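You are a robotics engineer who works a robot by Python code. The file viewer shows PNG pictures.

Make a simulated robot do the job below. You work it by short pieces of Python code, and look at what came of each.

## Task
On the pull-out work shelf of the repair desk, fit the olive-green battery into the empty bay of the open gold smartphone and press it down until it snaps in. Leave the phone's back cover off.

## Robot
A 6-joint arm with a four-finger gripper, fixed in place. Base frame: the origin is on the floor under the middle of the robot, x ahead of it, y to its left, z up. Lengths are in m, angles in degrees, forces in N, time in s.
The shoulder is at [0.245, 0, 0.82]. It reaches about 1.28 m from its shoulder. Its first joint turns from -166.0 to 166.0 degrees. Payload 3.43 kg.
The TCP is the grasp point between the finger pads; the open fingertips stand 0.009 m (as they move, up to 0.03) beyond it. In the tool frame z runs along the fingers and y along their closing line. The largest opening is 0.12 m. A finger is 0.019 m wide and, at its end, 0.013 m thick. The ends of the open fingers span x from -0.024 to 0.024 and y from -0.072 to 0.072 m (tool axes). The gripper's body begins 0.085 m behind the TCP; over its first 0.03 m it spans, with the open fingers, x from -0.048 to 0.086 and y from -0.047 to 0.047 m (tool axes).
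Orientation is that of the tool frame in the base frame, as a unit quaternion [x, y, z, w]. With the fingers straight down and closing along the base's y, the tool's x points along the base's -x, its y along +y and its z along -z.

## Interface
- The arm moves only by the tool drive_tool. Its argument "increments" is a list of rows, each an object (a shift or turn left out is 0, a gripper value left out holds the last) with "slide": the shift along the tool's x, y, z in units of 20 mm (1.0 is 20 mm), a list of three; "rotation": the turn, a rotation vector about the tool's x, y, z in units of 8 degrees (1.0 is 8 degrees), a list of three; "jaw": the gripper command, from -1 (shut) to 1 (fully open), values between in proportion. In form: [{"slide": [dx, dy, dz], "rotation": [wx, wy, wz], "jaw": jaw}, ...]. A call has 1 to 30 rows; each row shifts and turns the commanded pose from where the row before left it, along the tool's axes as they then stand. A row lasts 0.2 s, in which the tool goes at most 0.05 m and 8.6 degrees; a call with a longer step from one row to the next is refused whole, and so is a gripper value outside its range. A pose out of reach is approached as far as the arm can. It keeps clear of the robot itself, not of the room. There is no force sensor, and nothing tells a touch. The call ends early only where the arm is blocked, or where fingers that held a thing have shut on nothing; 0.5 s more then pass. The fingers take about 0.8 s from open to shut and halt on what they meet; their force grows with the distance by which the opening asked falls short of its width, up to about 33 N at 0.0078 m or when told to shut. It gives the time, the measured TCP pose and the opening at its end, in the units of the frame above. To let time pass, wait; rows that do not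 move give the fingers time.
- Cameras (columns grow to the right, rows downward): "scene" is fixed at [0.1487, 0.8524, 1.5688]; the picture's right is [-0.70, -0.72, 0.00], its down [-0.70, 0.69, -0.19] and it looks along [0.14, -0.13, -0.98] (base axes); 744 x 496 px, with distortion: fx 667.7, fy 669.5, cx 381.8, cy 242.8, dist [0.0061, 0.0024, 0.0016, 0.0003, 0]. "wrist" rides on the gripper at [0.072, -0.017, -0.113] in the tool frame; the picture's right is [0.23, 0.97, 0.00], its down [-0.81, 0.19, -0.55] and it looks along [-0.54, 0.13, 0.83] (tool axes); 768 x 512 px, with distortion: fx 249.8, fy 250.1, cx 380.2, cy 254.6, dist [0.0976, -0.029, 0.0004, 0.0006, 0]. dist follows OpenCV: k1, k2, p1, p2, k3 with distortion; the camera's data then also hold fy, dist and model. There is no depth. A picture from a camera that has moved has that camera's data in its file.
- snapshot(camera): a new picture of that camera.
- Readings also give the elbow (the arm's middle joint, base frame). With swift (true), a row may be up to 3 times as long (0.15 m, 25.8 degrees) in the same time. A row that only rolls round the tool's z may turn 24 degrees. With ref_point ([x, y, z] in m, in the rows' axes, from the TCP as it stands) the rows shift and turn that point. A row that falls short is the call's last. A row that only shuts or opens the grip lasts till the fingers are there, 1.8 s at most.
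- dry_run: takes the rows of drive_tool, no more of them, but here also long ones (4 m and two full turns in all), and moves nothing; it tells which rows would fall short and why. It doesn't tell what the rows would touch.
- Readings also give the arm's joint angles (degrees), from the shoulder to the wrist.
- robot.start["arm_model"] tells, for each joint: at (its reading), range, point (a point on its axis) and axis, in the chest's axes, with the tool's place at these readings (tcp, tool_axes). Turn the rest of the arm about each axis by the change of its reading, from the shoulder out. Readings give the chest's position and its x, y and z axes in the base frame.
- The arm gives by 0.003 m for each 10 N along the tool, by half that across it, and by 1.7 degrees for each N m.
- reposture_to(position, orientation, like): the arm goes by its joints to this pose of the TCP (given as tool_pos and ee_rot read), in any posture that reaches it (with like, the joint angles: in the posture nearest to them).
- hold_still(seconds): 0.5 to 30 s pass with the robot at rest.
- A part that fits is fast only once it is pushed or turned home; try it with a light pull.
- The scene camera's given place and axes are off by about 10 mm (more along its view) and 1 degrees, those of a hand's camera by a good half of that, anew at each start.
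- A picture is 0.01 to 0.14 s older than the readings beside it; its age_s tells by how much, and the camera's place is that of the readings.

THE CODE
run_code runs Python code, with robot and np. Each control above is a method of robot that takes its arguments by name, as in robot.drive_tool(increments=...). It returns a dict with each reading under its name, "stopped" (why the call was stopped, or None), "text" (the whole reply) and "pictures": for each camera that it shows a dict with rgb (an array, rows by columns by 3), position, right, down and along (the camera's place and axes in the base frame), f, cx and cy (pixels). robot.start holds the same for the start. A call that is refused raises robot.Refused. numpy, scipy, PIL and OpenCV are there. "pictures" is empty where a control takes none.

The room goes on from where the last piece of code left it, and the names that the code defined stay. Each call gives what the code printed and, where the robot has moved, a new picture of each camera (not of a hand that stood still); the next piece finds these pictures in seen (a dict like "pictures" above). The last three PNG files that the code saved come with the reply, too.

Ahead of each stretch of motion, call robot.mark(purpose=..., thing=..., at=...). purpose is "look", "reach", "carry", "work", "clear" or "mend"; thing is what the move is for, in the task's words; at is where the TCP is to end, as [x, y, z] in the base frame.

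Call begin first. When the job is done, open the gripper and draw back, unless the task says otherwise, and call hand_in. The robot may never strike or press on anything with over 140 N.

Request:
begin()

```text
The code runs in /workdir/runs/start0.
clock: 0.0
tool_pos: [0.1119, 0.4486, 0.9067]
ee_rot: [0.0, 1.0, 0.0, -0.001]
gripper_width: 0.1196
joint angles: [-108.4, -4.3, 0.0, 112.1, -0.7, 90.2, 108.4]
elbow: [0.2572, -0.0346, 1.3182]
chest position: [0.2565, -0.0002, 0.8171]
chest axes: [[0.9999, 0.0, -0.0132], [0.0, 1.0, 0.0], [0.0132, 0.0, 0.9999]]
at 0 s; pictures: scene, wrist
```

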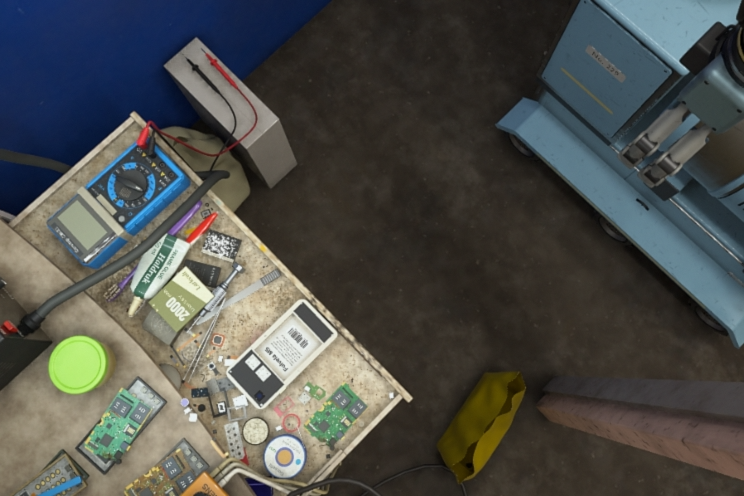

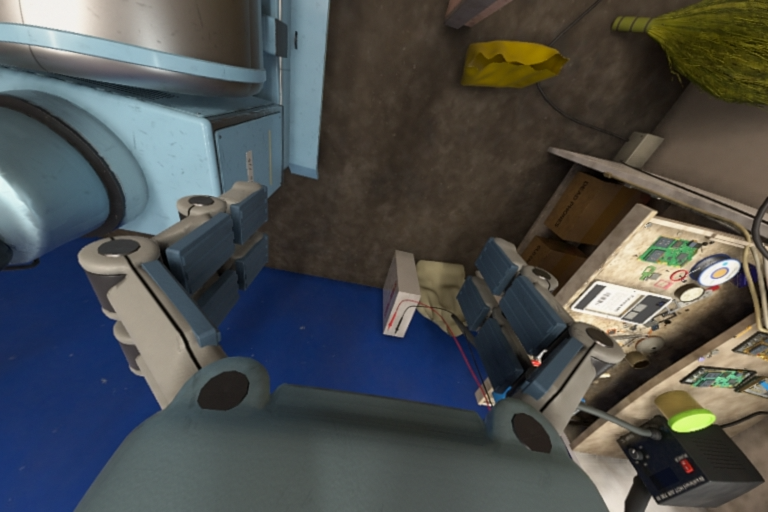

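```python
import cv2, json
from PIL import Image
S=robot.start
print({k:v for k,v in S.items() if k not in('pictures',)})
for c,p in S['pictures'].items():
    print(c,{k:v for k,v in p.items() if k!='rgb'})
def crop(p,box,s,name):
    im=p['rgb'] if isinstance(p,dict) else p
    x0,y0,x1,y1=box
    o=cv2.resize(im[y0:y1,x0:x1],None,fx=s,fy=s,interpolation=cv2.INTER_CUBIC)
    Image.fromarray(o).save(name)
crop(S['pictures']['scene'],(110,190,370,430),4,'a.png')
crop(S['pictures']['wrist'],(540,190,768,440),4,'b.png')
```

```text
{'stopped': None, 'text': 'clock: 0.0\ntool_pos: [0.1119, 0.4486, 0.9067]\nee_rot: [0.0, 1.0, 0.0, -0.001]\ngripper_width: 0.1196\njoint angles: [-108.4, -4.3, 0.0, 112.1, -0.7, 90.2, 108.4]\nelbow: [0.2572, -0.0346, 1.3182]\nchest position: [0.2565, -0.0002, 0.8171]\nchest axes: [[0.9999, 0.0, -0.0132], [0.0, 1.0, 0.0], [0.0132, 0.0, 0.9999]]', 'clock': 0.0, 'tool_pos': [0.1119, 0.4486, 0.9067], 'ee_rot': [0.0, 1.0, 0.0, -0.001], 'gripper_width': 0.1196, 'joint angles': [-108.4, -4.3, 0.0, 112.1, -0.7, 90.2, 108.4], 'elbow': [0.2572, -0.0346, 1.3182], 'chest position': [0.2565, -0.0002, 0.8171], 'chest axes': [[0.9999, 0.0, -0.0132], [0.0, 1.0, 0.0], [0.0132, 0.0, 0.9999]], 'arm_model': {'at': [-108.41, -4.29, 0.0, 112.06, -0.66, 90.16, 108.4], 'range': [[-164.0, 164.0], [-52.0, 84.0], [0.0, 0.0], [28.0, 167.0], [-164.0, 164.0], [-115.0, 115.0], [-172.0, 172.0]], 'point': [[-0.0087, 0.0, -0.1566], [-0.0108, 0.0, 0.0034], [-0.0093, -0.0107, 0.1525], [-0.0056, -0.0355, 0.5003], [-0.1327, 0.3531, 0.3327], [-0.1643, 0.4479, 0.3323], [-0.1626, 0.448, 0.2673]], 'axis': [[0.0132, 0.0, -0.9999], [0.0, 0.0, 0.0], [0.0, 0.0, 0.0], [0.0, 0.0, 0.0], [-0.3158, 0.9488, -0.0041], [-0.9485, -0.3158, -0.0241], [0.0251, 0.0011, -0.9997]], 'slides': [False, False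, False, False, False, False, False], 'tcp': [-0.1582, 0.4482, 0.0894], 'tool_axes': [[-0.9997, 0.0, -0.0251], [-0.0001, 1.0, 0.0011], [0.0251, 0.0011, -0.9997]]}}
scene {'position': array([0.1487, 0.8524, 1.5688]), 'right': array([-0.6978, -0.7163,  0.    ]), 'down': array([-0.7034,  0.6852, -0.1889]), 'along': array([ 0.1353, -0.1318, -0.982 ]), 'f': 667.7, 'cx': 381.8, 'cy': 242.8, 'fy': 669.5, 'dist': array([0.0061, 0.0024, 0.0016, 0.0003, 0.    ]), 'model': 'radial', 'age_s': 0.087}
wrist {'position': array([0.0387, 0.4315, 1.0212]), 'right': array([-0.2315,  0.9728,  0.003 ]), 'down': array([0.812 , 0.1915, 0.5513]), 'along': array([ 0.5358,  0.1301, -0.8344]), 'f': 249.8, 'cx': 380.2, 'cy': 254.6, 'fy': 250.1, 'dist': array([ 0.0976, -0.029 ,  0.0004,  0.0006,  0.    ]), 'model': 'radial', 'age_s': 0.047}
at 0 s; pictures: a.png, b.png
```

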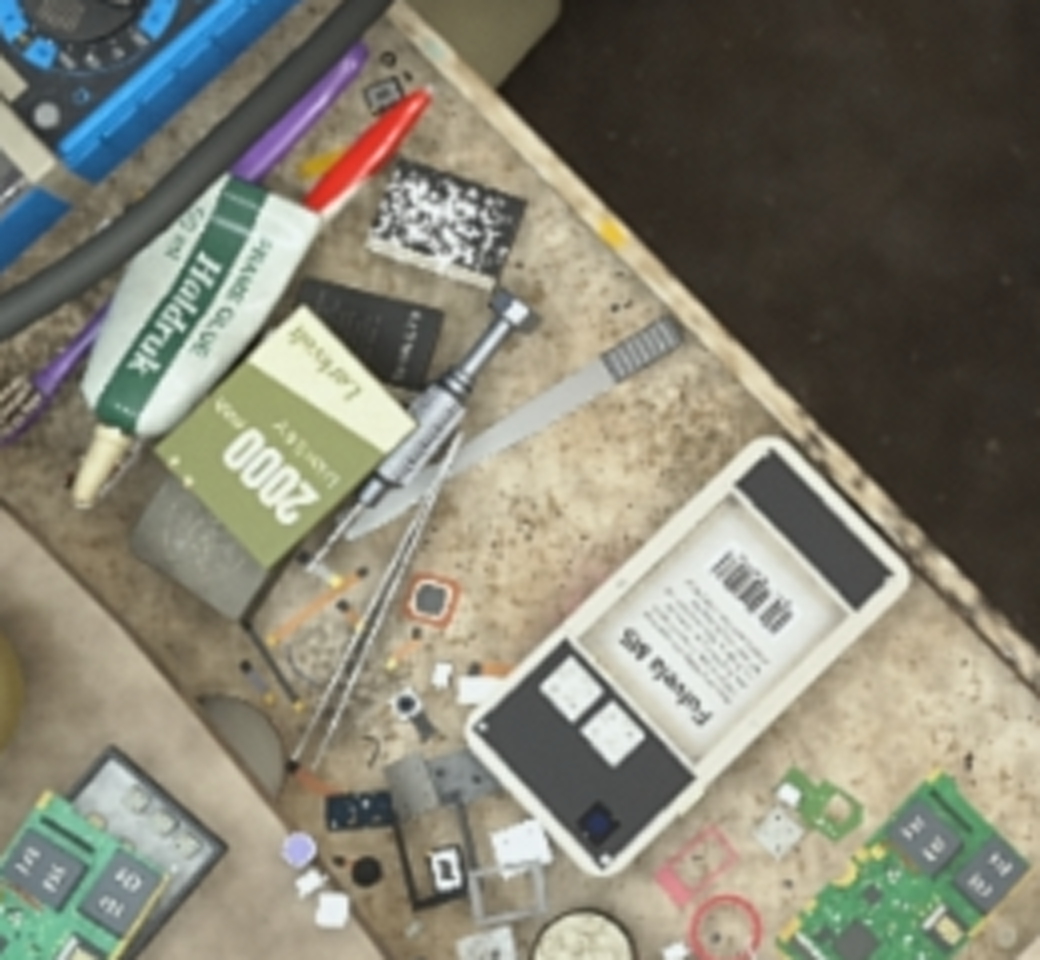

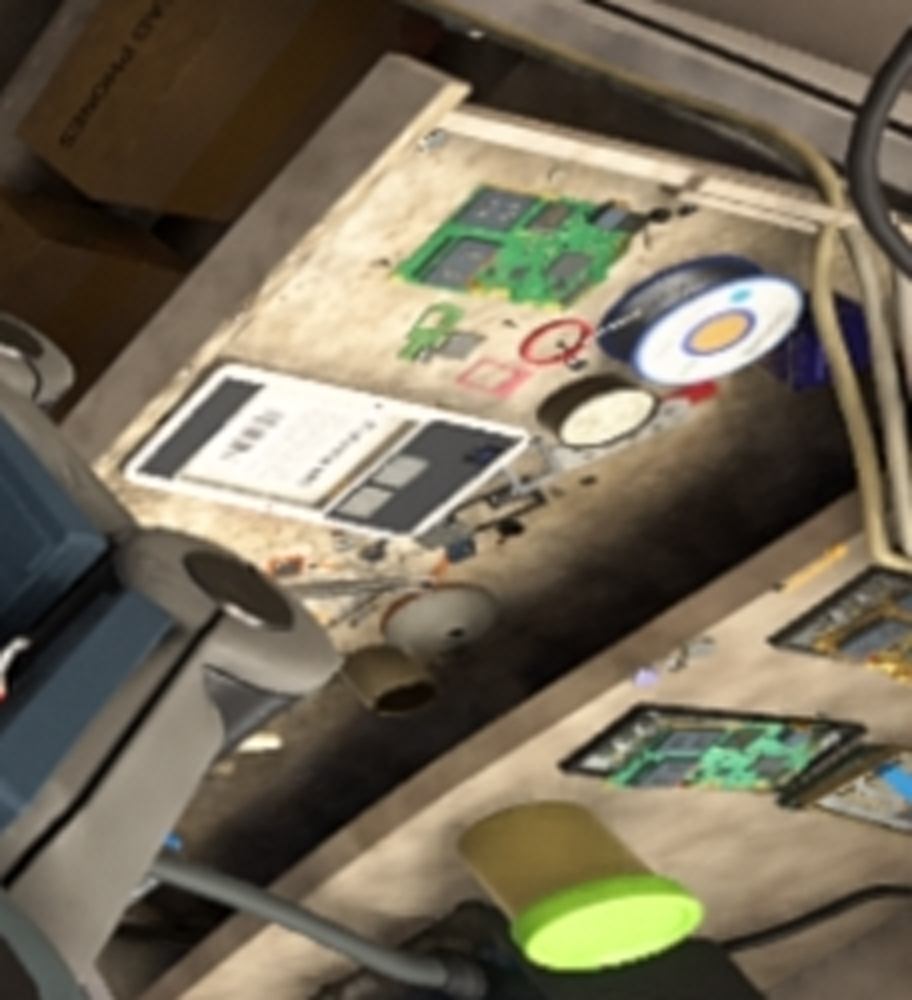

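```python
from scipy.spatial.transform import Rotation as Rot
np.set_printoptions(precision=4,suppress=True)
def KD(p): return np.array([[p['f'],0,p['cx']],[0,p['fy'],p['cy']],[0,0,1.]]),np.array(p['dist'],float)
def RM(p): return np.array([p['right'],p['down'],p['along']]).T
def ray(p,uv):
    K,D=KD(p)
    n=cv2.undistortPointsIter(np.array([[uv]],float),K,D,None,None,(3,100,1e-9))[0,0]
    d=RM(p)@np.array([n[0],n[1],1]); return np.array(p['position']),d/np.linalg.norm(d)
def onz(p,uv,z):
    o,d=ray(p,uv); return o+d*(z-o[2])/d[2]
def proj(p,X):
    K,D=KD(p); X=np.atleast_2d(X); c=(X-p['position'])@RM(p)
    return cv2.projectPoints(c,np.zeros(3),np.zeros(3),K,D)[0][:,0]
def tri(*obs):
    A=np.zeros((3,3));b=np.zeros(3);rs=[]
    for p,uv in obs:
        o,d=ray(p,uv);M=np.eye(3)-np.outer(d,d);A+=M;b+=M@o;rs.append((o,M))
    X=np.linalg.solve(A,b);return X,[round(float(np.linalg.norm(M@(X-o))),4) for o,M in rs]
sc0=S['pictures']['scene'];wr0=S['pictures']['wrist']
s=lambda x,y:(110+(x+.5)/4-.5,190+(y+.5)/4-.5)
w=lambda x,y:(540+(x+.5)/4-.5,190+(y+.5)/4-.5)
for n,a,b in [('A',s(770,428),w(118,477)),('B',s(918,575),w(222,362)),('C',s(605,882),w(535,432)),('D',s(460,735),w(415,542)),('cam',s(598,823),w(482,456)),('spool',(285,457),w(720,330)),('lid',(78,364),w(610,925)),('tin',(255,431),w(608,417)),('corner',(411,398),w(470,90))]:
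    print(n,tri((sc0,a),(wr0,b)))
crop(sc0,(0,90,420,496),2.5,'a.png')
crop(sc0,(130,250,240,360),9,'b.png')
crop(sc0,(215,290,345,420),8,'c.png')
```

```text
A (array([0.2978, 0.8588, 0.6701]), [0.0034, 0.0034])
B (array([0.2273, 0.8571, 0.6702]), [0.0032, 0.0032])
C (array([0.2267, 0.9976, 0.6768]), [0.0035, 0.0035])
D (array([0.2947, 0.9994, 0.6787]), [0.0043, 0.0043])
cam (array([0.2424, 0.9863, 0.6779]), [0.0041, 0.0041])
spool (array([0.1623, 1.0138, 0.6817]), [0.0036, 0.0036])
lid (array([0.4056, 1.096 , 0.7816]), [0.0051, 0.0051])
tin (array([0.2129, 1.0207, 0.6759]), [0.0036, 0.0036])
corner (array([0.1001, 0.8481, 0.6749]), [0.002, 0.002])
at 0 s; pictures: a.png, b.png, c.png
```

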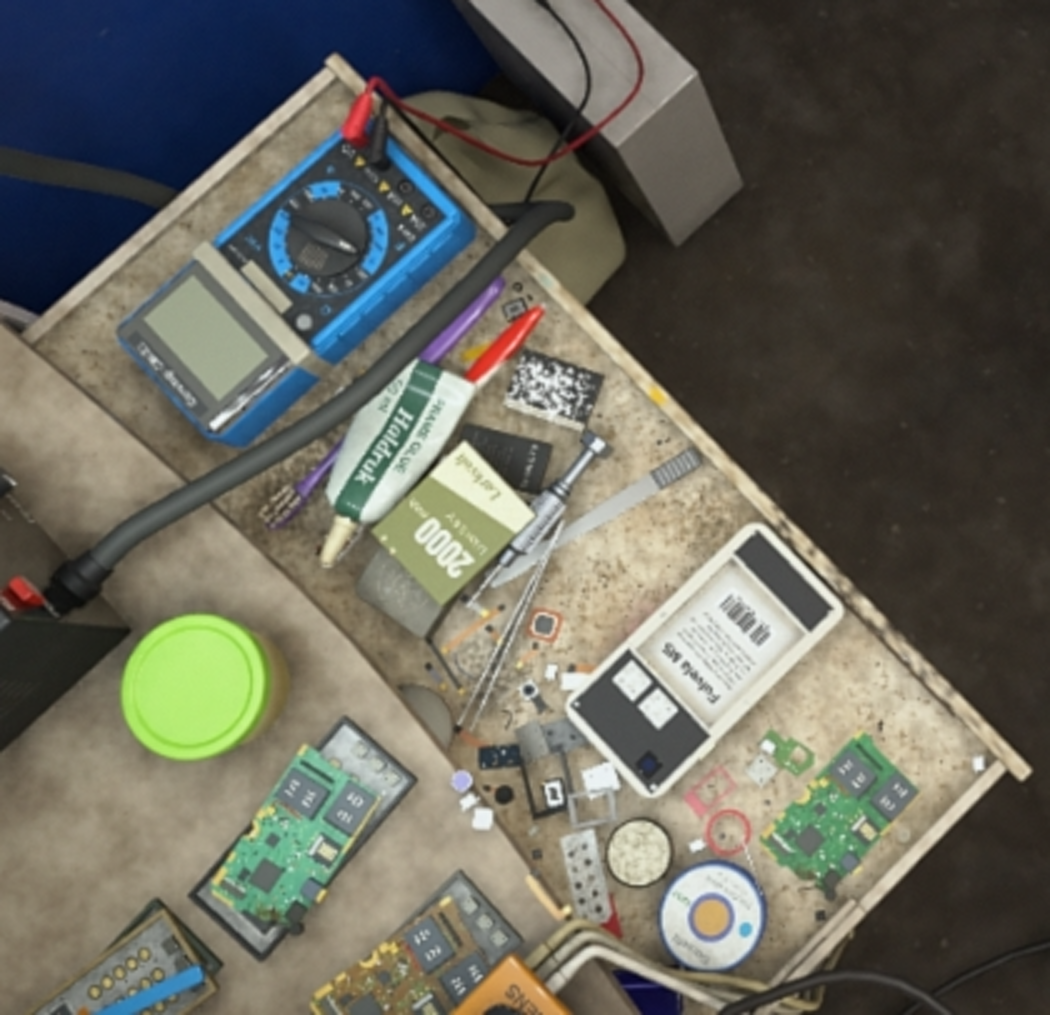

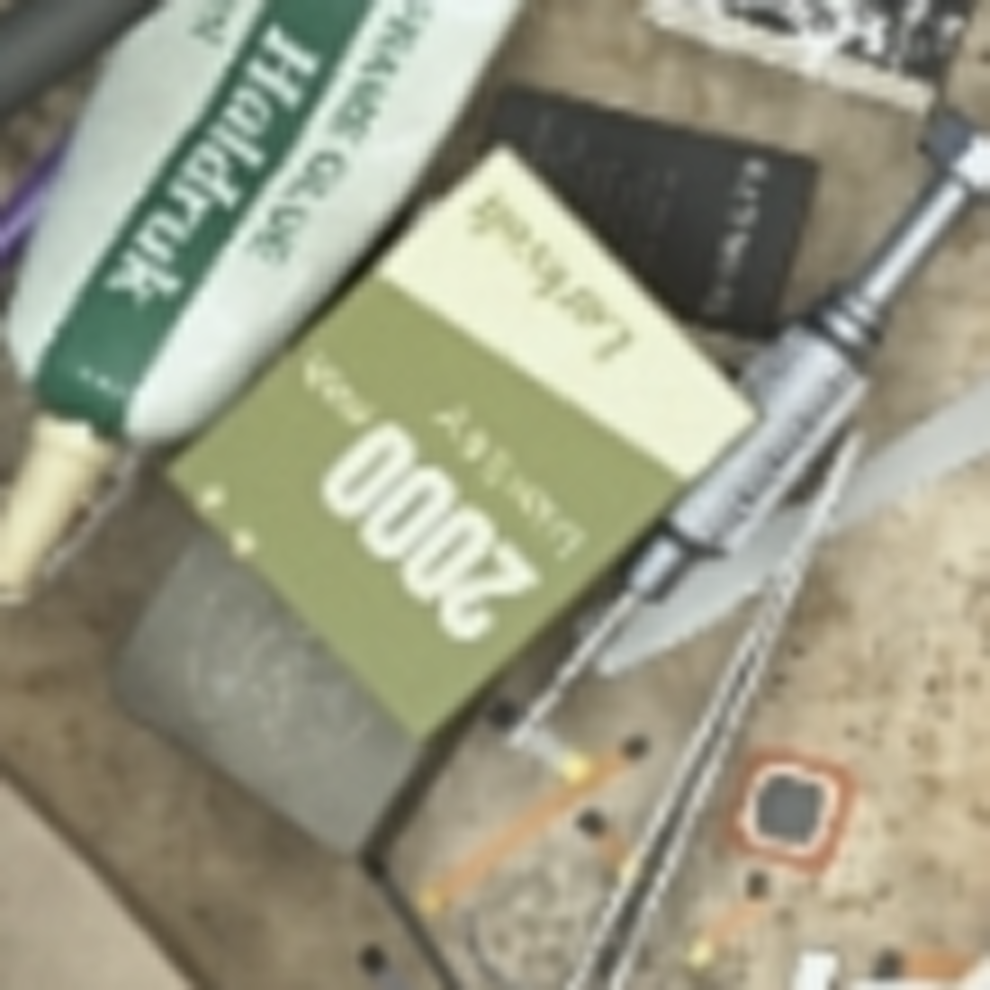

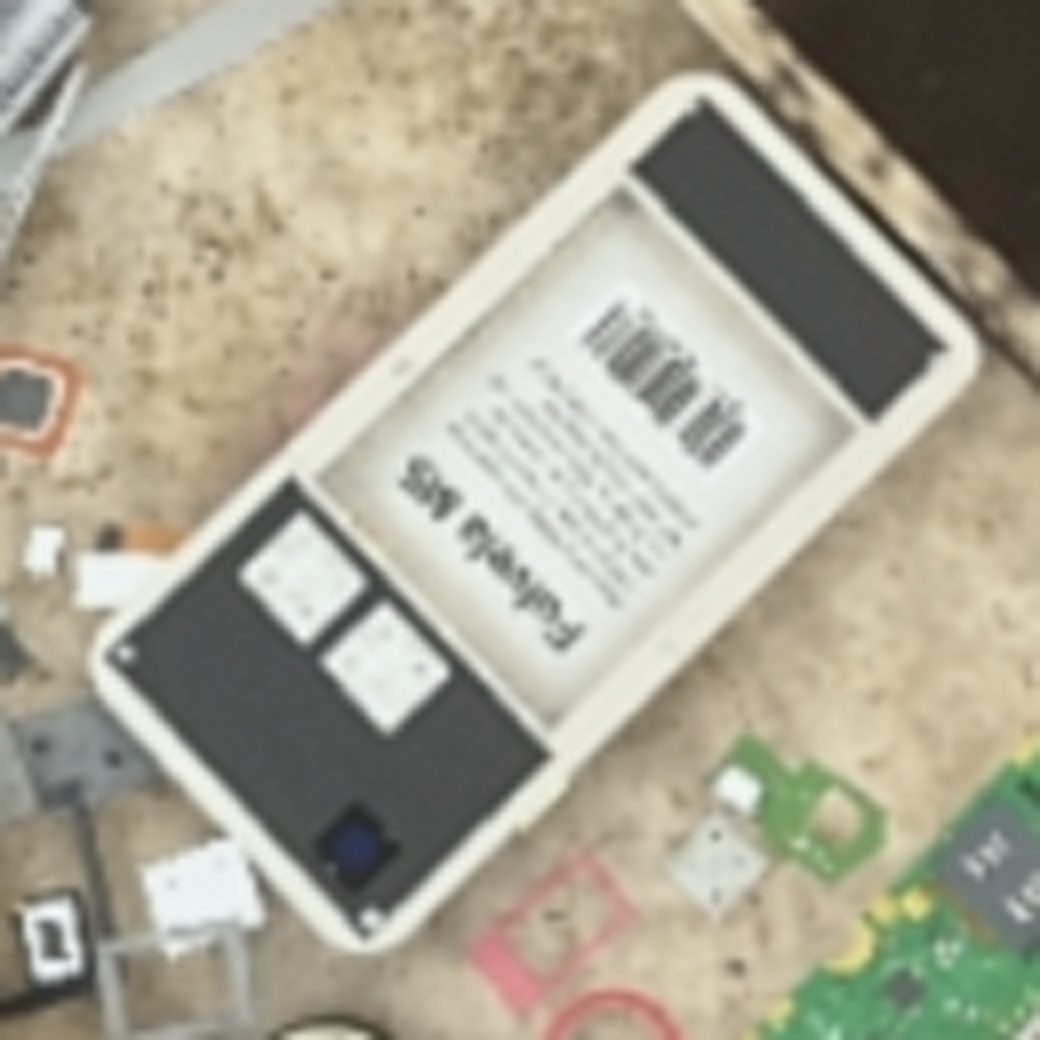

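```python
b=lambda x,y:(130+(x+.5)/9-.5,250+(y+.5)/9-.5)
c=lambda x,y:(215+(x+.5)/8-.5,290+(y+.5)/8-.5)
bat_px=[b(503,143),b(762,418),b(420,742),b(165,470)]
bay_px=[c(625,182),c(862,428),c(550,728),c(313,478)]
for z in (0.67,0.68,0.69):
    for n,px in(('bat',bat_px),('bay',bay_px)):
        P=np.array([onz(sc0,u,z) for u in px]);print(n,z,P.mean(0),np.linalg.norm(P-np.roll(P,-1,0),axis=1), np.degrees(np.arctan2(*((P[3]+P[2]-P[0]-P[1])[1::-1]))))
def ortho(p,x0,x1,y0,y1,z,res,name=None,grid=0.01):
    xs=np.arange(x0,x1,res);ys=np.arange(y1,y0,-res)
    X,Y=np.meshgrid(xs,ys);uv=proj(p,np.c_[X.ravel(),Y.ravel(),np.full(X.size,z)]).reshape(X.shape+(2,)).astype(np.float32)
    o=cv2.remap(p['rgb'],uv[...,0],uv[...,1],cv2.INTER_CUBIC)
    if grid:
        for gx in np.arange(np.ceil(x0/grid)*grid,x1,grid):
            u=int(round((gx-x0)/res));cv2.line(o,(u,0),(u,10),(255,0,0),1);cv2.putText(o,'%d'%round(gx*1000),(u-12,22),0,0.38,(255,0,0),1)
        for gy in np.arange(np.ceil(y0/grid)*grid,y1,grid):
            v=int(round((y1-gy)/res));cv2.line(o,(0,v),(10,v),(255,0,0),1);cv2.putText(o,'%d'%round(gy*1000),(12,v+4),0,0.38,(255,0,0),1)
    if name: Image.fromarray(o).save(name)
    return o
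ortho(sc0,0.08,0.62,0.78,1.16,0.675,0.0005,'a.png',0.02);
```

```text
bat 0.67 [0.4068 0.979  0.67  ] [0.0585 0.0682 0.0572 0.0686] 91.09612337824842
bay 0.67 [0.2596 0.9185 0.67  ] [0.0575 0.0702 0.0573 0.0703] 89.72618749108705
bat 0.68 [0.4039 0.9776 0.68  ] [0.0579 0.0674 0.0565 0.0679] 91.09612337824849
bay 0.68 [0.2584 0.9178 0.68  ] [0.0568 0.0694 0.0567 0.0696] 89.72618749108703
bat 0.69 [0.4011 0.9762 0.69  ] [0.0572 0.0666 0.0559 0.0671] 91.09612337824844
bay 0.69 [0.2571 0.917  0.69  ] [0.0562 0.0686 0.056  0.0688] 89.72618749108702
at 0 s; pictures: a.png
```

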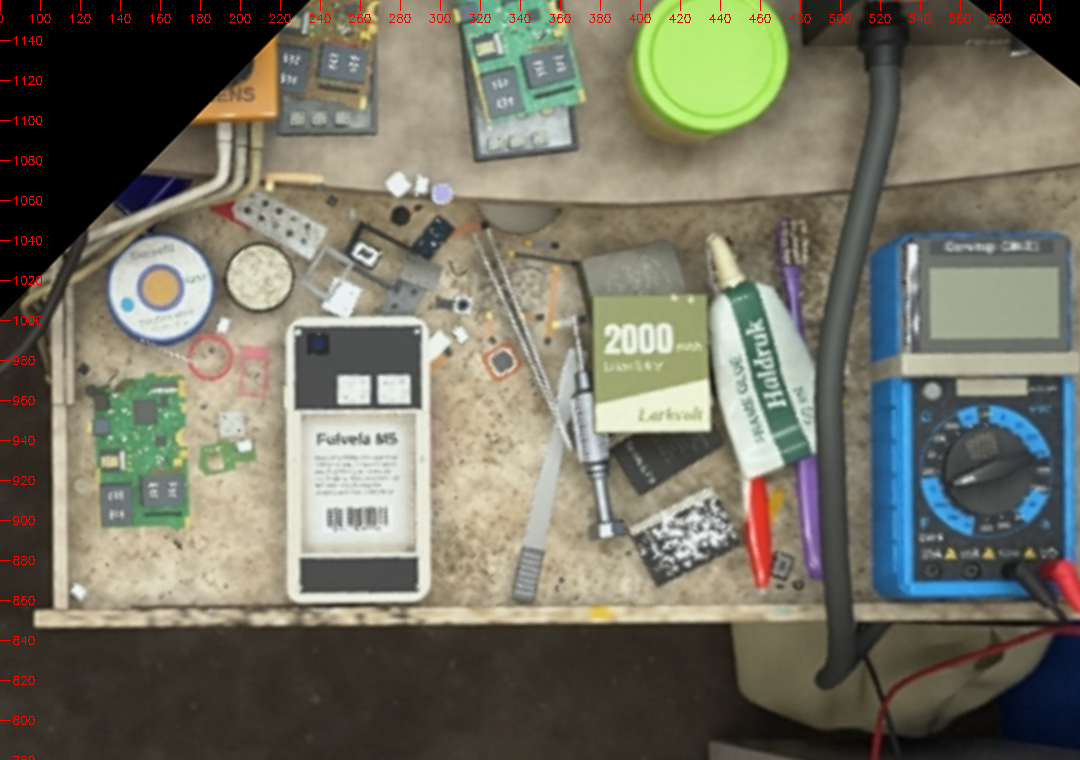

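```python
def Rz(yaw): # yaw=0: tool x along -x ; yaw=90: tool x along -y
    return Rot.from_euler('z',yaw,degrees=True)*Rot.from_quat([0,1,0,0])
cmd={'p':np.array(S['tool_pos']),'R':Rot.from_quat(S['ee_rot']),'jaw':1.0}
last=S; shots=[]
def jaw_of(wd): return float(np.clip(wd/0.06-1,-1,1))
def plan(pts,R1=None,n=None,jaw=None,v=0.035,ease=True):
    from scipy.interpolate import PchipInterpolator
    P=np.vstack([cmd['p']]+[np.array(q,float) for q in pts]);R0=cmd['R'];R1=R0 if R1 is None else R1
    L=np.r_[0,np.cumsum(np.linalg.norm(np.diff(P,axis=0),axis=1)+1e-9)]
    rv=(R0.inv()*R1).as_rotvec()
    if n is None: n=int(max(2,np.ceil(1.3*L[-1]/v),np.ceil(1.3*np.degrees(np.linalg.norm(rv))/7.5)))
    t=np.arange(n+1)/n; u=0.45*t+0.55*(3*t**2-2*t**3) if ease else t
    Q=PchipInterpolator(L/L[-1],P,axis=0)(u);rows=[]
    for i in range(n):
        Ra=R0*Rot.from_rotvec(rv*u[i])
        r={'slide':(Ra.inv().apply(Q[i+1]-Q[i])/0.02).tolist(),'rotation':(np.degrees(rv*(u[i+1]-u[i]))/8).tolist()}
        if jaw is not None: r['jaw']=float(jaw)
        rows.append(r)
    return rows,P[-1],R1
def show(r): print('t',r['clock'],'pos',r['tool_pos'],'q',r['ee_rot'],'w',r['gripper_width'],'stop',r['stopped'],'| cmd',cmd['p'],'rot err',np.degrees((Rot.from_quat(r['ee_rot'])*cmd['R'].inv()).as_rotvec()),r['joint angles'])
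def go(pts,R1=None,**k):
    global last
    rows,p,R=plan(pts,R1,**k)
    r=robot.drive_tool(increments=rows);cmd['p']=p;cmd['R']=R;last=r;show(r);return r
def snap(cam='wrist'):
    r=robot.snapshot(camera=cam);p=dict(r['pictures'][cam]);p['tp']=np.array(r['tool_pos']);p['tq']=np.array(r['ee_rot']);p['w']=r['gripper_width']
    if cam=='wrist': shots.append(p)
    return p
rows,_,_=plan([(0.25,0.86,0.79),(0.40,0.975,0.75),(0.40,0.975,0.68)],Rz(91),n=25)
print(robot.dry_run(increments=rows)['text'])
robot.mark(purpose='reach',thing='olive-green battery',at=[0.26,0.87,0.78])
r=go([(0.26,0.87,0.78)],Rz(65),v=0.045)
print(r['pictures'].keys())
w1=snap();crop(w1,(180,60,620,400),2.5,'a.png')
```

```text
every row is in reach
t 3.9 pos [0.2589, 0.8691, 0.7807] q [-0.537, 0.843, 0.002, 0.002] w 0.1196 stop None | cmd [0.26 0.87 0.78] rot err [ 0.3166 -0.0702 -0.0049] [-90.0, 44.8, 0.0, 109.3, -0.8, 89.6, 25.1]
dict_keys([])
Traceback (most recent call last):
  File "code4", line 35, in <module>
    w1=snap();crop(w1,(180,60,620,400),2.5,'a.png')
  File "code4", line 27, in snap
    r=robot.snapshot(camera=cam);p=dict(r['pictures'][cam]);p['tp']=np.array(r['tool_pos']);p['tq']=np.array(r['ee_rot']);p['w']=r['gripper_width']
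                                                                             ~^^^^^^^^^^^^
KeyError: 'tool_pos'
at 4 s; pictures: scene, wrist
```

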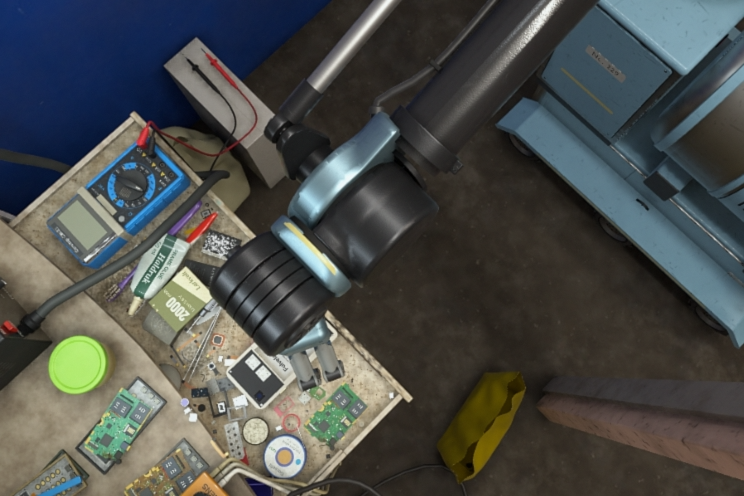

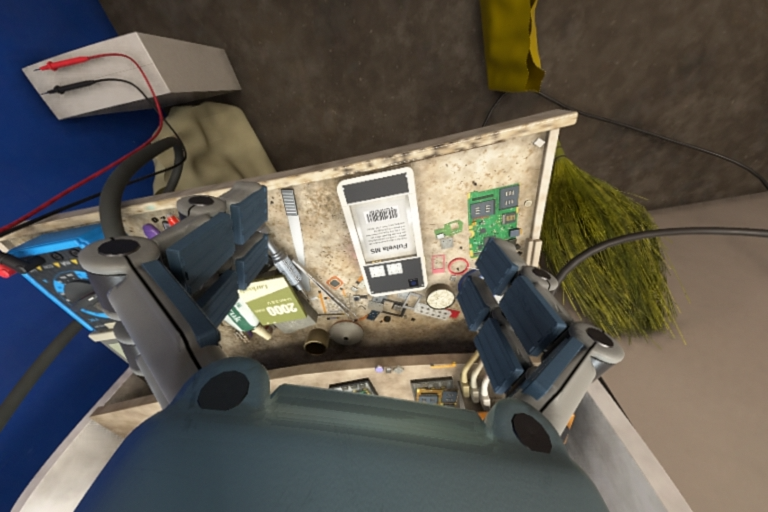

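```python
def snap(cam='wrist',n=4):
    ps=[robot.snapshot(camera=cam)['pictures'][cam] for _ in range(n)]
    p=dict(ps[-1]);p['rgb']=np.clip(np.mean([q['rgb'].astype(float) for q in ps],0)+.5,0,255).astype(np.uint8)
    p['tp']=np.array(last['tool_pos']);p['tq']=np.array(last['ee_rot']);p['w']=last['gripper_width']
    if cam=='wrist': shots.append(p)
    return p
w1=snap();s1=snap('scene');print({k:v for k,v in w1.items() if k!='rgb'})
crop(w1,(315,155,445,305),7,'a.png');crop(w1,(210,240,350,360),7,'b.png')
```

```text
{'position': array([0.2434, 0.7974, 0.8954]), 'right': array([-0.9791,  0.2035,  0.0018]), 'down': array([0.1699, 0.8125, 0.5577]), 'along': array([ 0.1119,  0.5462, -0.83  ]), 'f': 249.8, 'cx': 380.2, 'cy': 254.6, 'fy': 250.1, 'dist': array([ 0.0976, -0.029 ,  0.0004,  0.0006,  0.    ]), 'model': 'radial', 'age_s': 0.022, 'tp': array([0.2589, 0.8691, 0.7807]), 'tq': array([-0.537,  0.843,  0.002,  0.002]), 'w': 0.1196}
at 4 s; pictures: a.png, b.png
```

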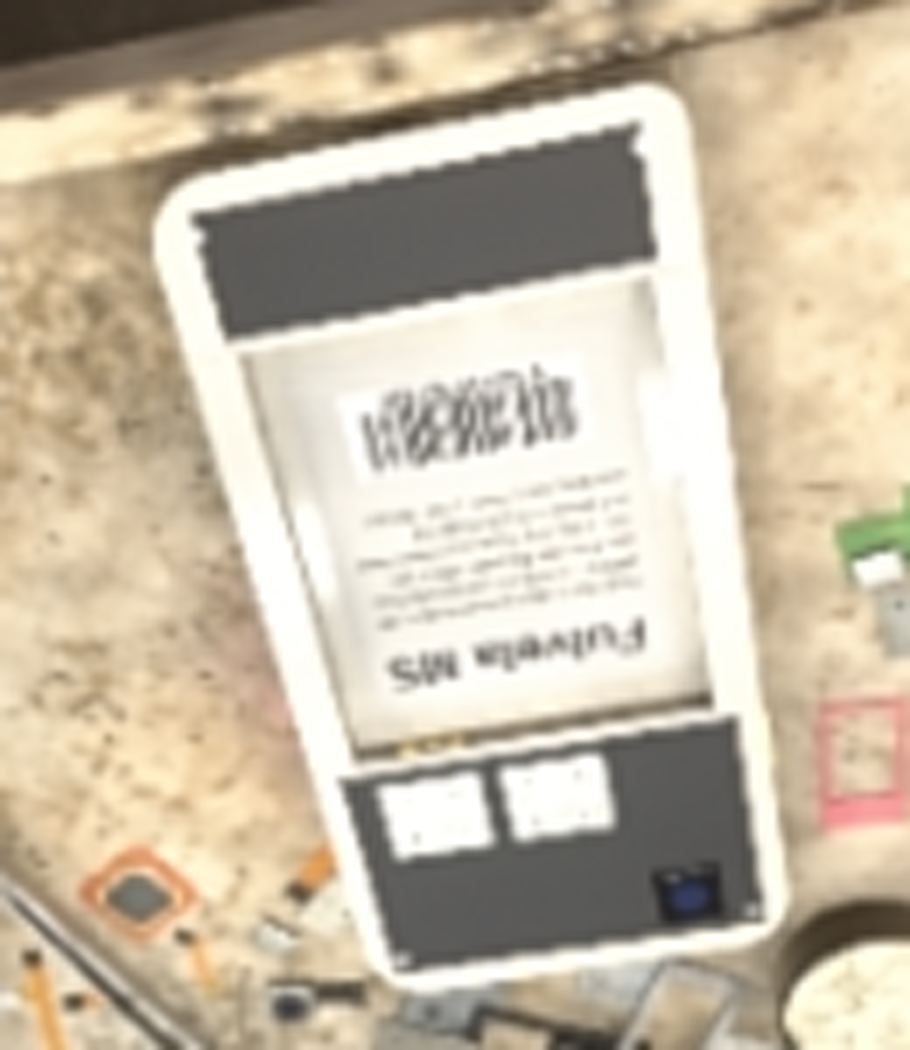

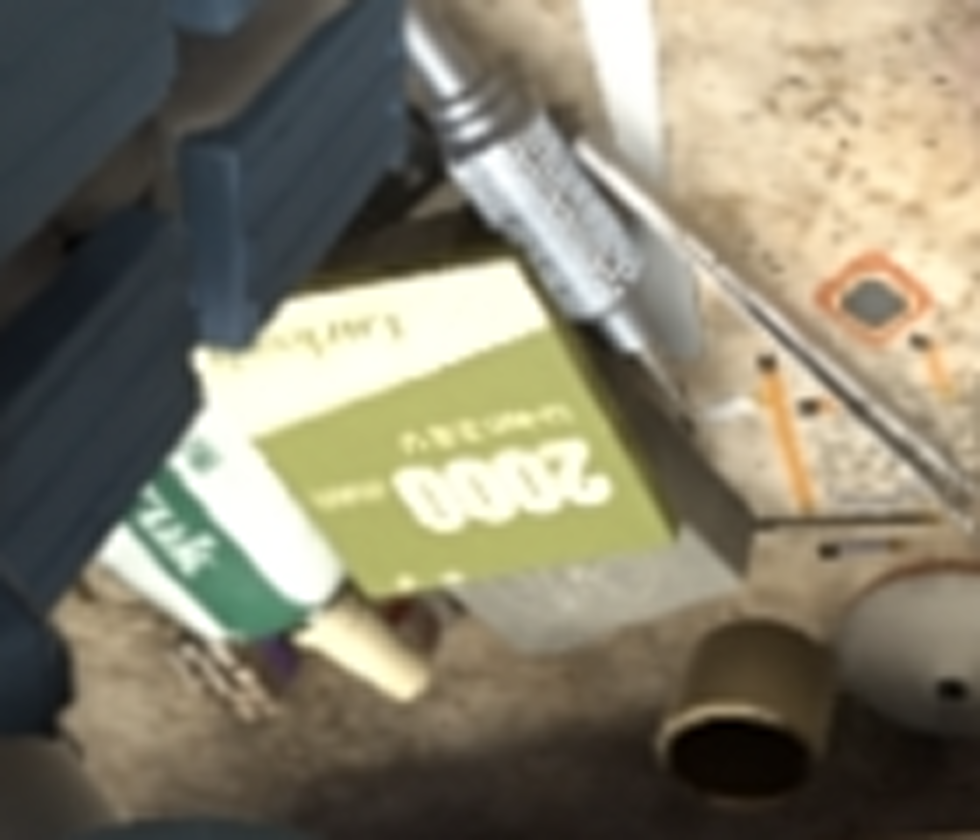

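```python
def cc(x0,y0,s): return lambda x,y:(x0+(x+.5)/s-.5,y0+(y+.5)/s-.5)
a1=cc(315,155,7);b1=cc(210,240,7)
print('bat',tri((sc0,bat_px[1]),(w1,b1(517,259))),tri((sc0,bat_px[2]),(w1,b1(678,543))),tri((sc0,bat_px[3]),(w1,b1(362,598))))
print('ph',tri((sc0,c(630,166)),(w1,a1(227,342))),tri((sc0,c(875,424)),(w1,a1(658,258))),tri((sc0,c(553,757)),(w1,a1(738,714))),tri((sc0,c(291,478)),(w1,a1(340,779))))
robot.mark(purpose='reach',thing='olive-green battery',at=[0.285,0.92,0.735])
r=go([(0.285,0.92,0.735)],Rz(90),v=0.03)
w2=snap();crop(w2,(310,110,510,310),5,'a.png')
```

```text
bat (array([0.3755, 0.942 , 0.6866]), [0.0017, 0.0017]) (array([0.3766, 1.0098, 0.6819]), [0.0022, 0.0022]) (array([0.4328, 1.0098, 0.6832]), [0.0027, 0.0027])
ph (array([0.2905, 0.8809, 0.6733]), [0.0015, 0.0015]) (array([0.2318, 0.8819, 0.6689]), [0.0022, 0.0022]) (array([0.2296, 0.9566, 0.6697]), [0.0023, 0.0023]) (array([0.2932, 0.9563, 0.6706]), [0.0022, 0.0022])
t 5.4 pos [0.2836, 0.9189, 0.7356] q [-0.706, 0.708, -0.002, 0.001] w 0.1196 stop None | cmd [0.285 0.92  0.735] rot err [-0.081  -0.2431 -0.1621] [-88.5, 53.2, 0.0, 107.8, -0.9, 89.9, -1.4]
at 5 s; pictures: scene, wrist, a.png
```

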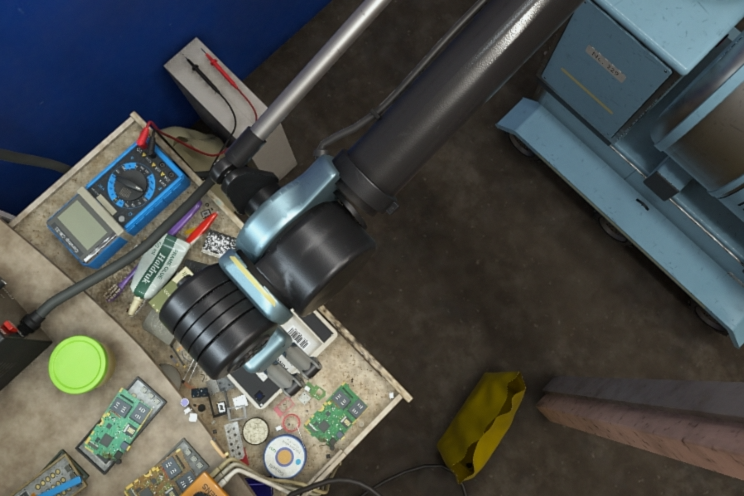

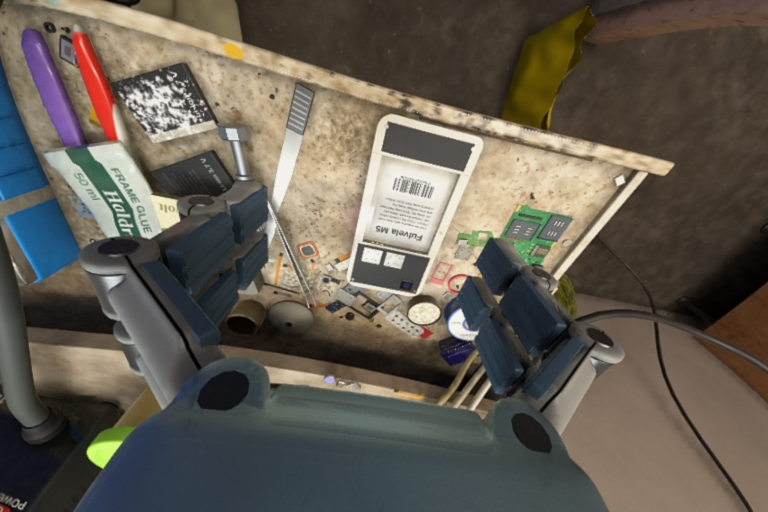

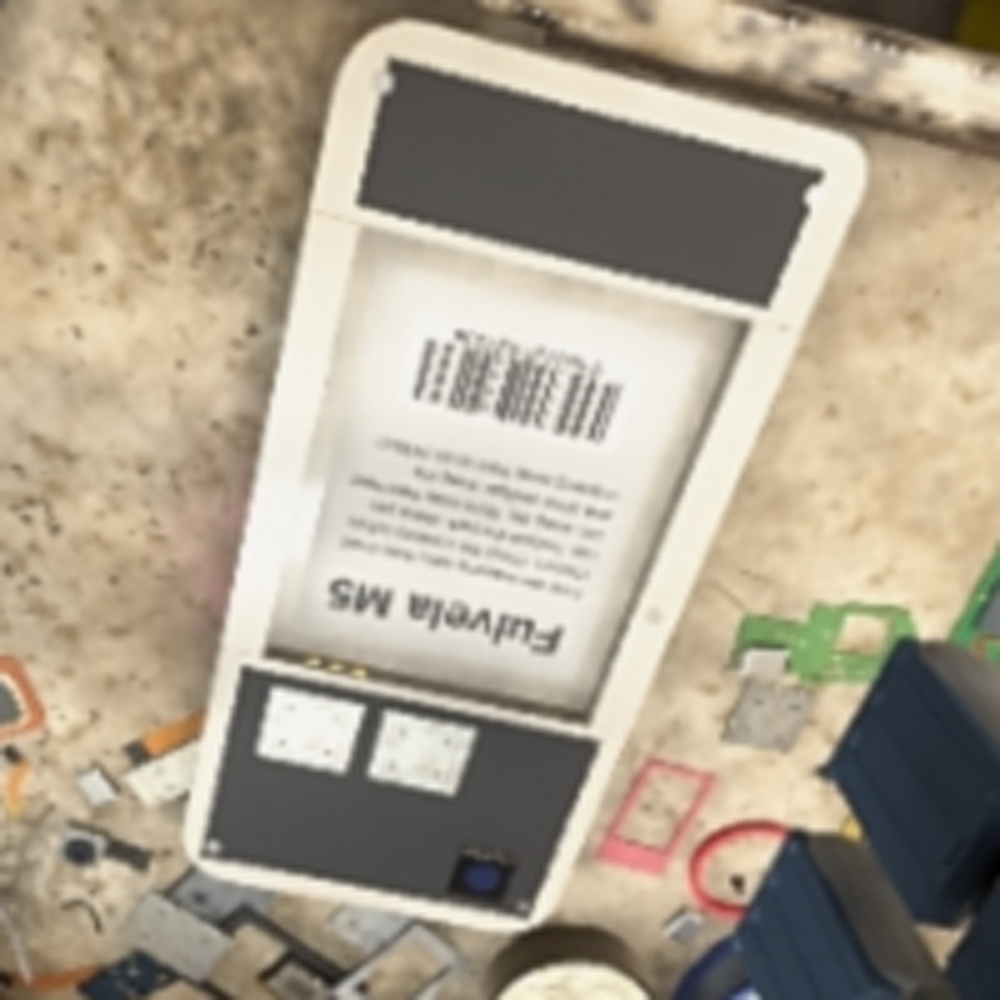

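```python
hs=np.array([(30,322),(45,308),(60,297),(80,286),(100,275),(125,261),(148,244),(170,222),(190,202),(207,185),(218,175)],float)
hsd=np.array([np.interp(np.linspace(0,10,200),np.arange(11),hs[:,i]) for i in (0,1)]).T
for p,uvs in((w2,[(40,420),(22,395),(14,360),(8,320),(0,280)]),(w1,[(165,145),(135,160),(115,185),(110,210),(115,235)])):
    for uv in uvs:
        res=[tri((sc0,h),(p,uv)) for h in hsd];i=np.argmin([e[1][0] for e in res]);print(uv,hsd[i],res[i])
# finger features in tool frame
def tool_cam(p):
    R=Rot.from_quat(p['tq']);q=dict(p)
    q['position']=R.inv().apply(p['position']-p['tp'])
    for k in('right','down','along'): q[k]=R.inv().apply(p[k])
    return q
tc=tool_cam(w2);print({k:tc[k] for k in('position','right','down','along')});print({k:tool_cam(w1)[k] for k in('position','right','down','along')})
def mirror(q):
    m=dict(q)
    for k in('position','right','down','along'): m[k]=q[k]*np.array([1,-1,1])
    return m
for n,l,r_ in[('knuckle',(120,247),(600,337)),('distal',(201,201),(541,274)),('base',(224,390),(532,433))]:
    print(n,tri((tc,r_),(mirror(tc),l)))
crop(w2,(150,160,300,330),6,'a.png');crop(w2,(440,220,590,400),6,'b.png')
```

```text
(40, 420) [ 39.0452 313.5578] (array([0.4881, 1.1012, 0.7575]), [0.0001, 0.0001])
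(22, 395) [ 62.2111 295.7839] (array([0.4853, 1.0676, 0.7575]), [0.0001, 0.0001])
(14, 360) [ 89.3467 280.8593] (array([0.4778, 1.0331, 0.7542]), [0.0001, 0.0001])
(8, 320) [113.0653 267.6834] (array([0.472 , 1.0027, 0.7493]), [0.0002, 0.0002])
(0, 280) [132.5126 255.4472] (array([0.4683, 0.9764, 0.7452]), [0.0001, 0.0001])
(165, 145) [218. 175.] (array([0.5833, 0.8193, 0.4633]), [0.0039, 0.0039])
(135, 160) [218. 175.] (array([0.5395, 0.8226, 0.5746]), [0.0035, 0.0035])
(115, 185) [216.3417 176.5075] (array([0.5117, 0.8313, 0.6434]), [0.0002, 0.0002])
(110, 210) [208.603  183.5427] (array([0.4993, 0.8461, 0.6751]), [0.0001, 0.0001])
(115, 235) [200.0804 191.9196] (array([0.4909, 0.8625, 0.6943]), [0.0002, 0.0002])
{'position': array([ 0.0707, -0.0166, -0.1157]), 'right': array([ 0.232 ,  0.9728, -0.0006]), 'down': array([-0.8101,  0.1927, -0.5538]), 'along': array([-0.5385,  0.129 ,  0.8327])}
{'position': array([ 0.0709, -0.0161, -0.1151]), 'right': array([ 0.2294,  0.9734, -0.0019]), 'down': array([-0.8112,  0.1901, -0.553 ]), 'along': array([-0.5377,  0.1284,  0.8331])}
knuckle (array([ 0.0135,  0.0797, -0.0514]), [0.0008, 0.0008])
distal (array([ 0.0134,  0.0786, -0.0148]), [0.0006, 0.0006])
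base (array([ 0.0094,  0.0362, -0.0856]), [0.0005, 0.0005])
at 5 s; pictures: a.png, b.png
```

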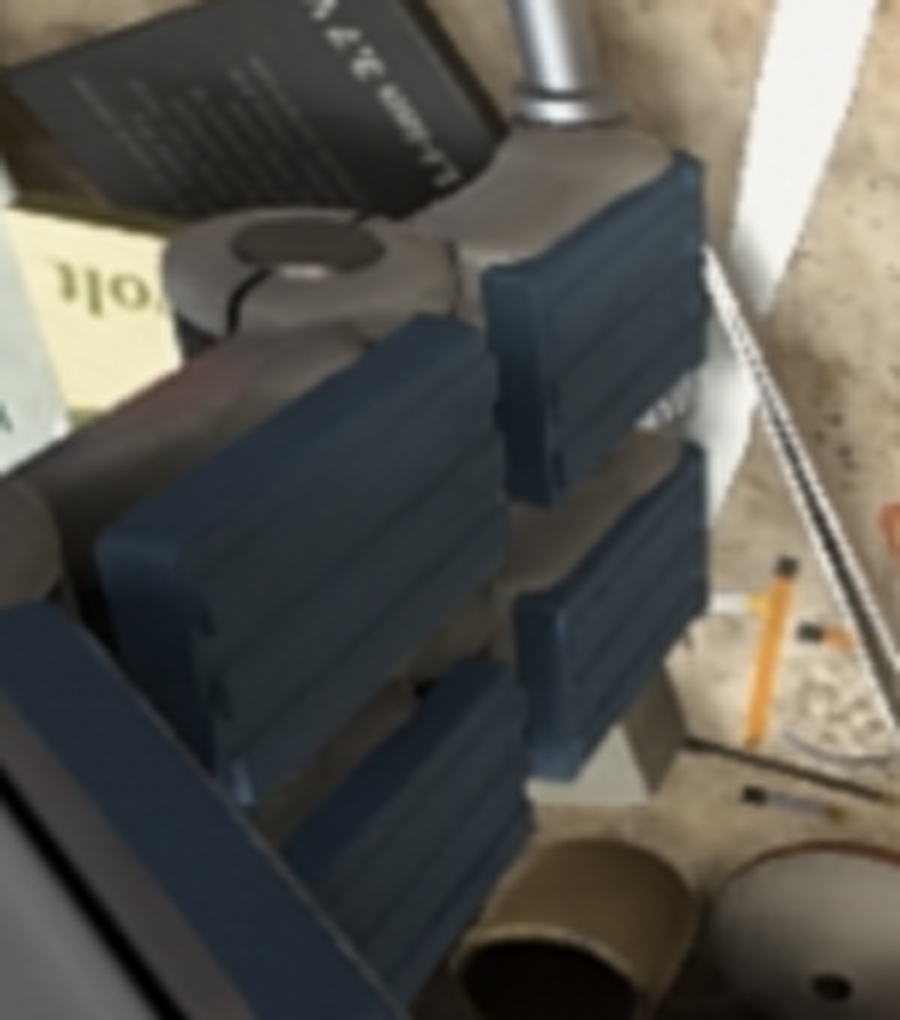

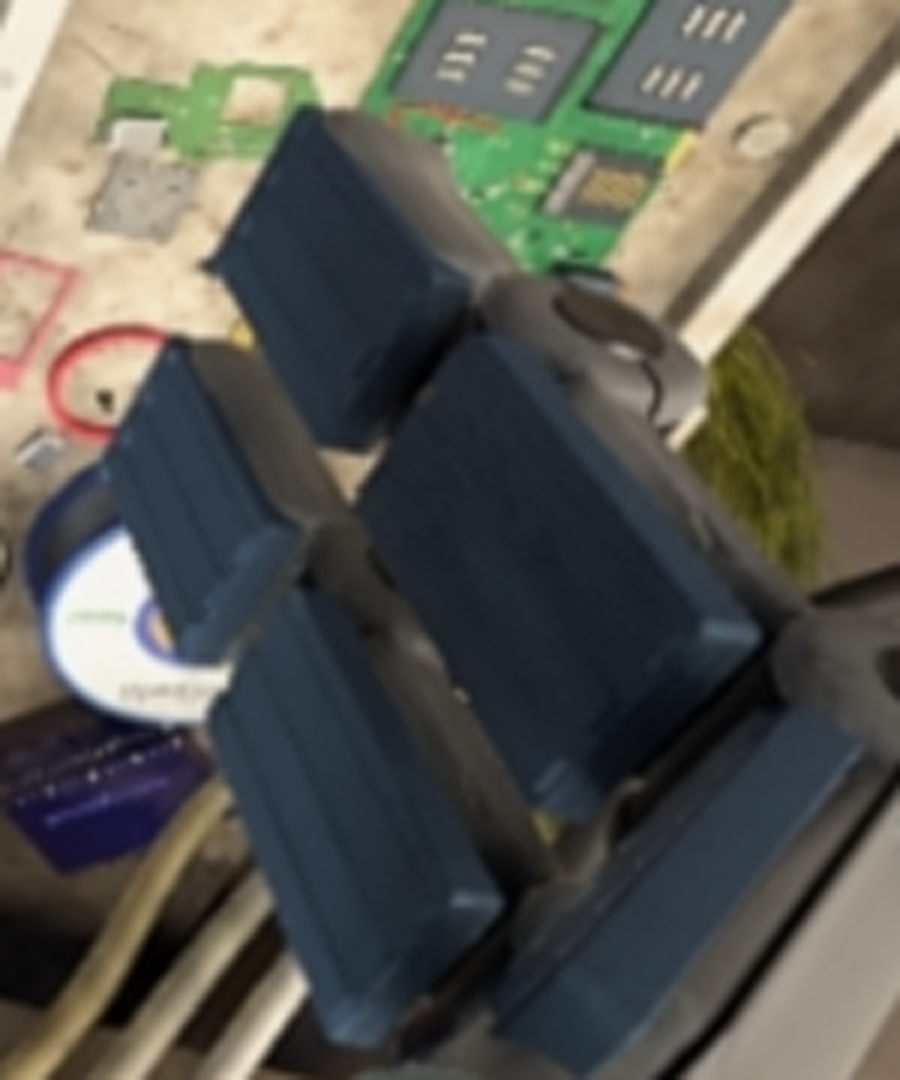

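```python
from scipy.optimize import least_squares
def adj(p,d,frameR=None):
    # d: shift(3) and rotvec(3) in camera axes
    q=dict(p);M=RM(p);U,_,Vt=np.linalg.svd(M);M=U@Vt
    q['position']=np.array(p['position'])+M@d[:3];M2=M@Rot.from_rotvec(d[3:6]).as_matrix()
    q['right'],q['down'],q['along']=M2.T;return q
def feats(ref,others,box=(0.10,0.50,0.85,1.06),z=0.666,res=0.0005,hw=16,sr=36,thr=0.75,maxn=300):
    def prep(p):
        g=cv2.cvtColor(ortho(p,*box,z,res,grid=0),cv2.COLOR_RGB2GRAY).astype(np.float32)
        return cv2.GaussianBlur(g,(0,0),1.2)
    G=prep(ref[1]);pts=cv2.goodFeaturesToTrack(G,maxn,0.01,14,blockSize=9)[:,0].astype(int);Gs=[(k,p,prep(p)) for k,p in others];T=[]
    W=lambda u,v:np.array([box[0]+u*res,box[3]-v*res,z])
    for u,v in pts:
        if min(u,v)<hw or u>=G.shape[1]-hw or v>=G.shape[0]-hw: continue
        t=G[v-hw:v+hw+1,u-hw:u+hw+1];tr={ref[0]:proj(ref[1],W(u,v))[0]}
        for k,p,g in Gs:
            u0,v0=max(0,u-sr),max(0,v-sr);m=cv2.matchTemplate(g[v0:v+sr+1,u0:u+sr+1],t,cv2.TM_CCOEFF_NORMED)
            j,i=np.unravel_index(m.argmax(),m.shape)
            if m[j,i]<thr or min(i,j)==0 or j==m.shape[0]-1 or i==m.shape[1]-1: continue
            f=lambda a,b,c:0.5*(a-c)/(a-2*b+c)
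            tr[k]=proj(p,W(u0+hw+i+f(*m[j,i-1:i+2]),v0+hw+j+f(*m[j-1:j+2,i])))[0]
        if len(tr)>1:T.append(tr)
    return T
def BA(V,T,sp=0.0006,sr=0.0015,extra=None,iters=3):
    keys=list(V);wk=[k for k in keys if k[0]=='w']
    def cams(x):
        return {k:(adj(V[k],x[6:12]) if k[0]=='s' else adj(V[k],x[:6]+x[12+6*wk.index(k):18+6*wk.index(k)])) for k in keys}
    x=np.zeros(12+6*len(wk));sig=np.r_[[.004]*3,[.008]*3,[.008,.008,.015],[.015]*3,([sp]*3+[sr]*3)*len(wk)]
    for it in range(iters):
        N={}
        for k in keys:
            idx=[i for i,t in enumerate(T) if k in t]
            if idx: K,D=KD(V[k]);N[k]=(np.array(idx),cv2.undistortPointsIter(np.array([[T[i][k]] for i in idx],float),K,D,None,None,(3,100,1e-9))[:,0])
        def f(x,full=False):
            C=cams(x);A=np.zeros((len(T),3,3));B=np.zeros((len(T),3))
            for k,(idx,n) in N.items():
                d=np.c_[n,np.ones(len(n))]@RM(C[k]).T;d/=np.linalg.norm(d,axis=1)[:,None];o=C[k]['position']
                wt=(C[k]['f']*d[:,2]/(o[2]-0.667))**2
                M=(np.eye(3)-d[:,:,None]*d[:,None,:])*wt[:,None,None];A[idx]+=M;B[idx]+=M@o
            X=np.linalg.solve(A,B[...,None])[...,0];out=[];E=np.zeros(len(T))
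            for k,(idx,n) in N.items():
                c_=(X[idx]-C[k]['position'])@RM(C[k]);e=(c_[:,:2]/c_[:,2:]-n)*C[k]['f'];out.append(e.ravel()/0.35);E[idx]=np.maximum(E[idx],np.linalg.norm(e,axis=1))
            if full:return C,X,E
            return np.concatenate(out+[x/sig]+([extra(x[:6])] if extra else []))
        sol=least_squares(f,x,x_scale=sig,loss='soft_l1' if it<iters-1 else 'linear');x=sol.x;C,X,E=f(x,True)
        if it<iters-1:T=[t for t,e in zip(T,E) if e<(1.2 if it==0 else 0.7)]
    sd=np.sqrt(np.diag(np.linalg.inv(sol.jac.T@sol.jac)))
    print(len(T),{k:len(N[k][0]) for k in N},'med',np.median(E));print('wrist',x[:6],'sd',sd[:6]);print('scene',x[6:12]);print(x[12:].reshape(-1,6))
    return x,C,X,T
V={'s0':sc0,'w0':wr0,'w1':w1,'w2':w2}
T=feats(('s0',sc0),[(k,V[k]) for k in V if k!='s0'])
x,C,X,T2=BA(V,T)
a2=cc(310,110,5)
for u0,u1,u2 in[(c(630,166),a1(227,342),a2(356,206)),(c(875,424),a1(658,258),a2(768,310)),(c(553,757),a1(738,714),a2(601,741)),(c(291,478),a1(340,779),a2(242,666))]:
    print(tri((C['s0'],u0),(C['w1'],u1),(C['w2'],u2)),tri((w1,u1),(w2,u2)))
fl=cc(150,160,6);fr=cc(440,220,6)
def ony(p,uv,y):
    o,d=ray(p,uv);return o+d*(y-o[1])/d[1]
for q in(tc,adj(tc,x[:6])):
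    print(q['position'])
    for l,r_ in[((700,160),(303,108)),((703,365),(207,265)),((703,447),(170,340)),((708,612),(98,472))]:
        print(ony(q,fl(*l),-0.0598),ony(q,fr(*r_),0.0598))
```

```text
152 {'s0': 152, 'w0': 44, 'w1': 102, 'w2': 126} med 0.1342461300144643
wrist [ 0.0036 -0.0045 -0.0019  0.0006 -0.0083 -0.0075] sd [0.0018 0.0026 0.0033 0.0022 0.0031 0.0042]
scene [ 0.0065 -0.006  -0.0001 -0.0046 -0.0043  0.0092]
[[ 0.      0.      0.0001  0.0001 -0.0005  0.0001]
 [ 0.0005  0.0001 -0.0004  0.0001  0.0002 -0.0006]
 [-0.0004 -0.0002  0.0002 -0.0002 -0.      0.0003]]
(array([0.2911, 0.8786, 0.6664]), [0.0003, 0.0002, 0.0004]) (array([0.292 , 0.8824, 0.6711]), [0.001, 0.001])
(array([0.231 , 0.8788, 0.666 ]), [0.0003, 0.0001, 0.0003]) (array([0.2335, 0.8824, 0.6726]), [0.0011, 0.0011])
(array([0.229 , 0.954 , 0.6669]), [0.0001, 0.0002, 0.0002]) (array([0.2319, 0.9546, 0.675 ]), [0.0008, 0.0008])
(array([0.2933, 0.9541, 0.6669]), [0.0002, 0.0001, 0.0001]) (array([0.294 , 0.9534, 0.6761]), [0.0009, 0.0009])
[ 0.0707 -0.0166 -0.1157]
[ 0.0191 -0.0598  0.0032] [0.016  0.0598 0.0081]
[ 0.001  -0.0598  0.0029] [-0.0034  0.0598  0.0093]
[-0.007  -0.0598  0.0026] [-0.0127  0.0598  0.0085]
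[-0.0259 -0.0598  0.0033] [-0.0318  0.0598  0.0084]
[ 0.0762 -0.0142 -0.1148]
[ 0.023  -0.0598  0.0066] [0.0222 0.0598 0.008 ]
[ 0.0044 -0.0598  0.0063] [0.0031 0.0598 0.0091]
[-0.0039 -0.0598  0.006 ] [-0.0061  0.0598  0.0083]
[-0.0233 -0.0598  0.0068] [-0.0249  0.0598  0.0081]
at 5 s; pictures: none, as the robot has not moved
```

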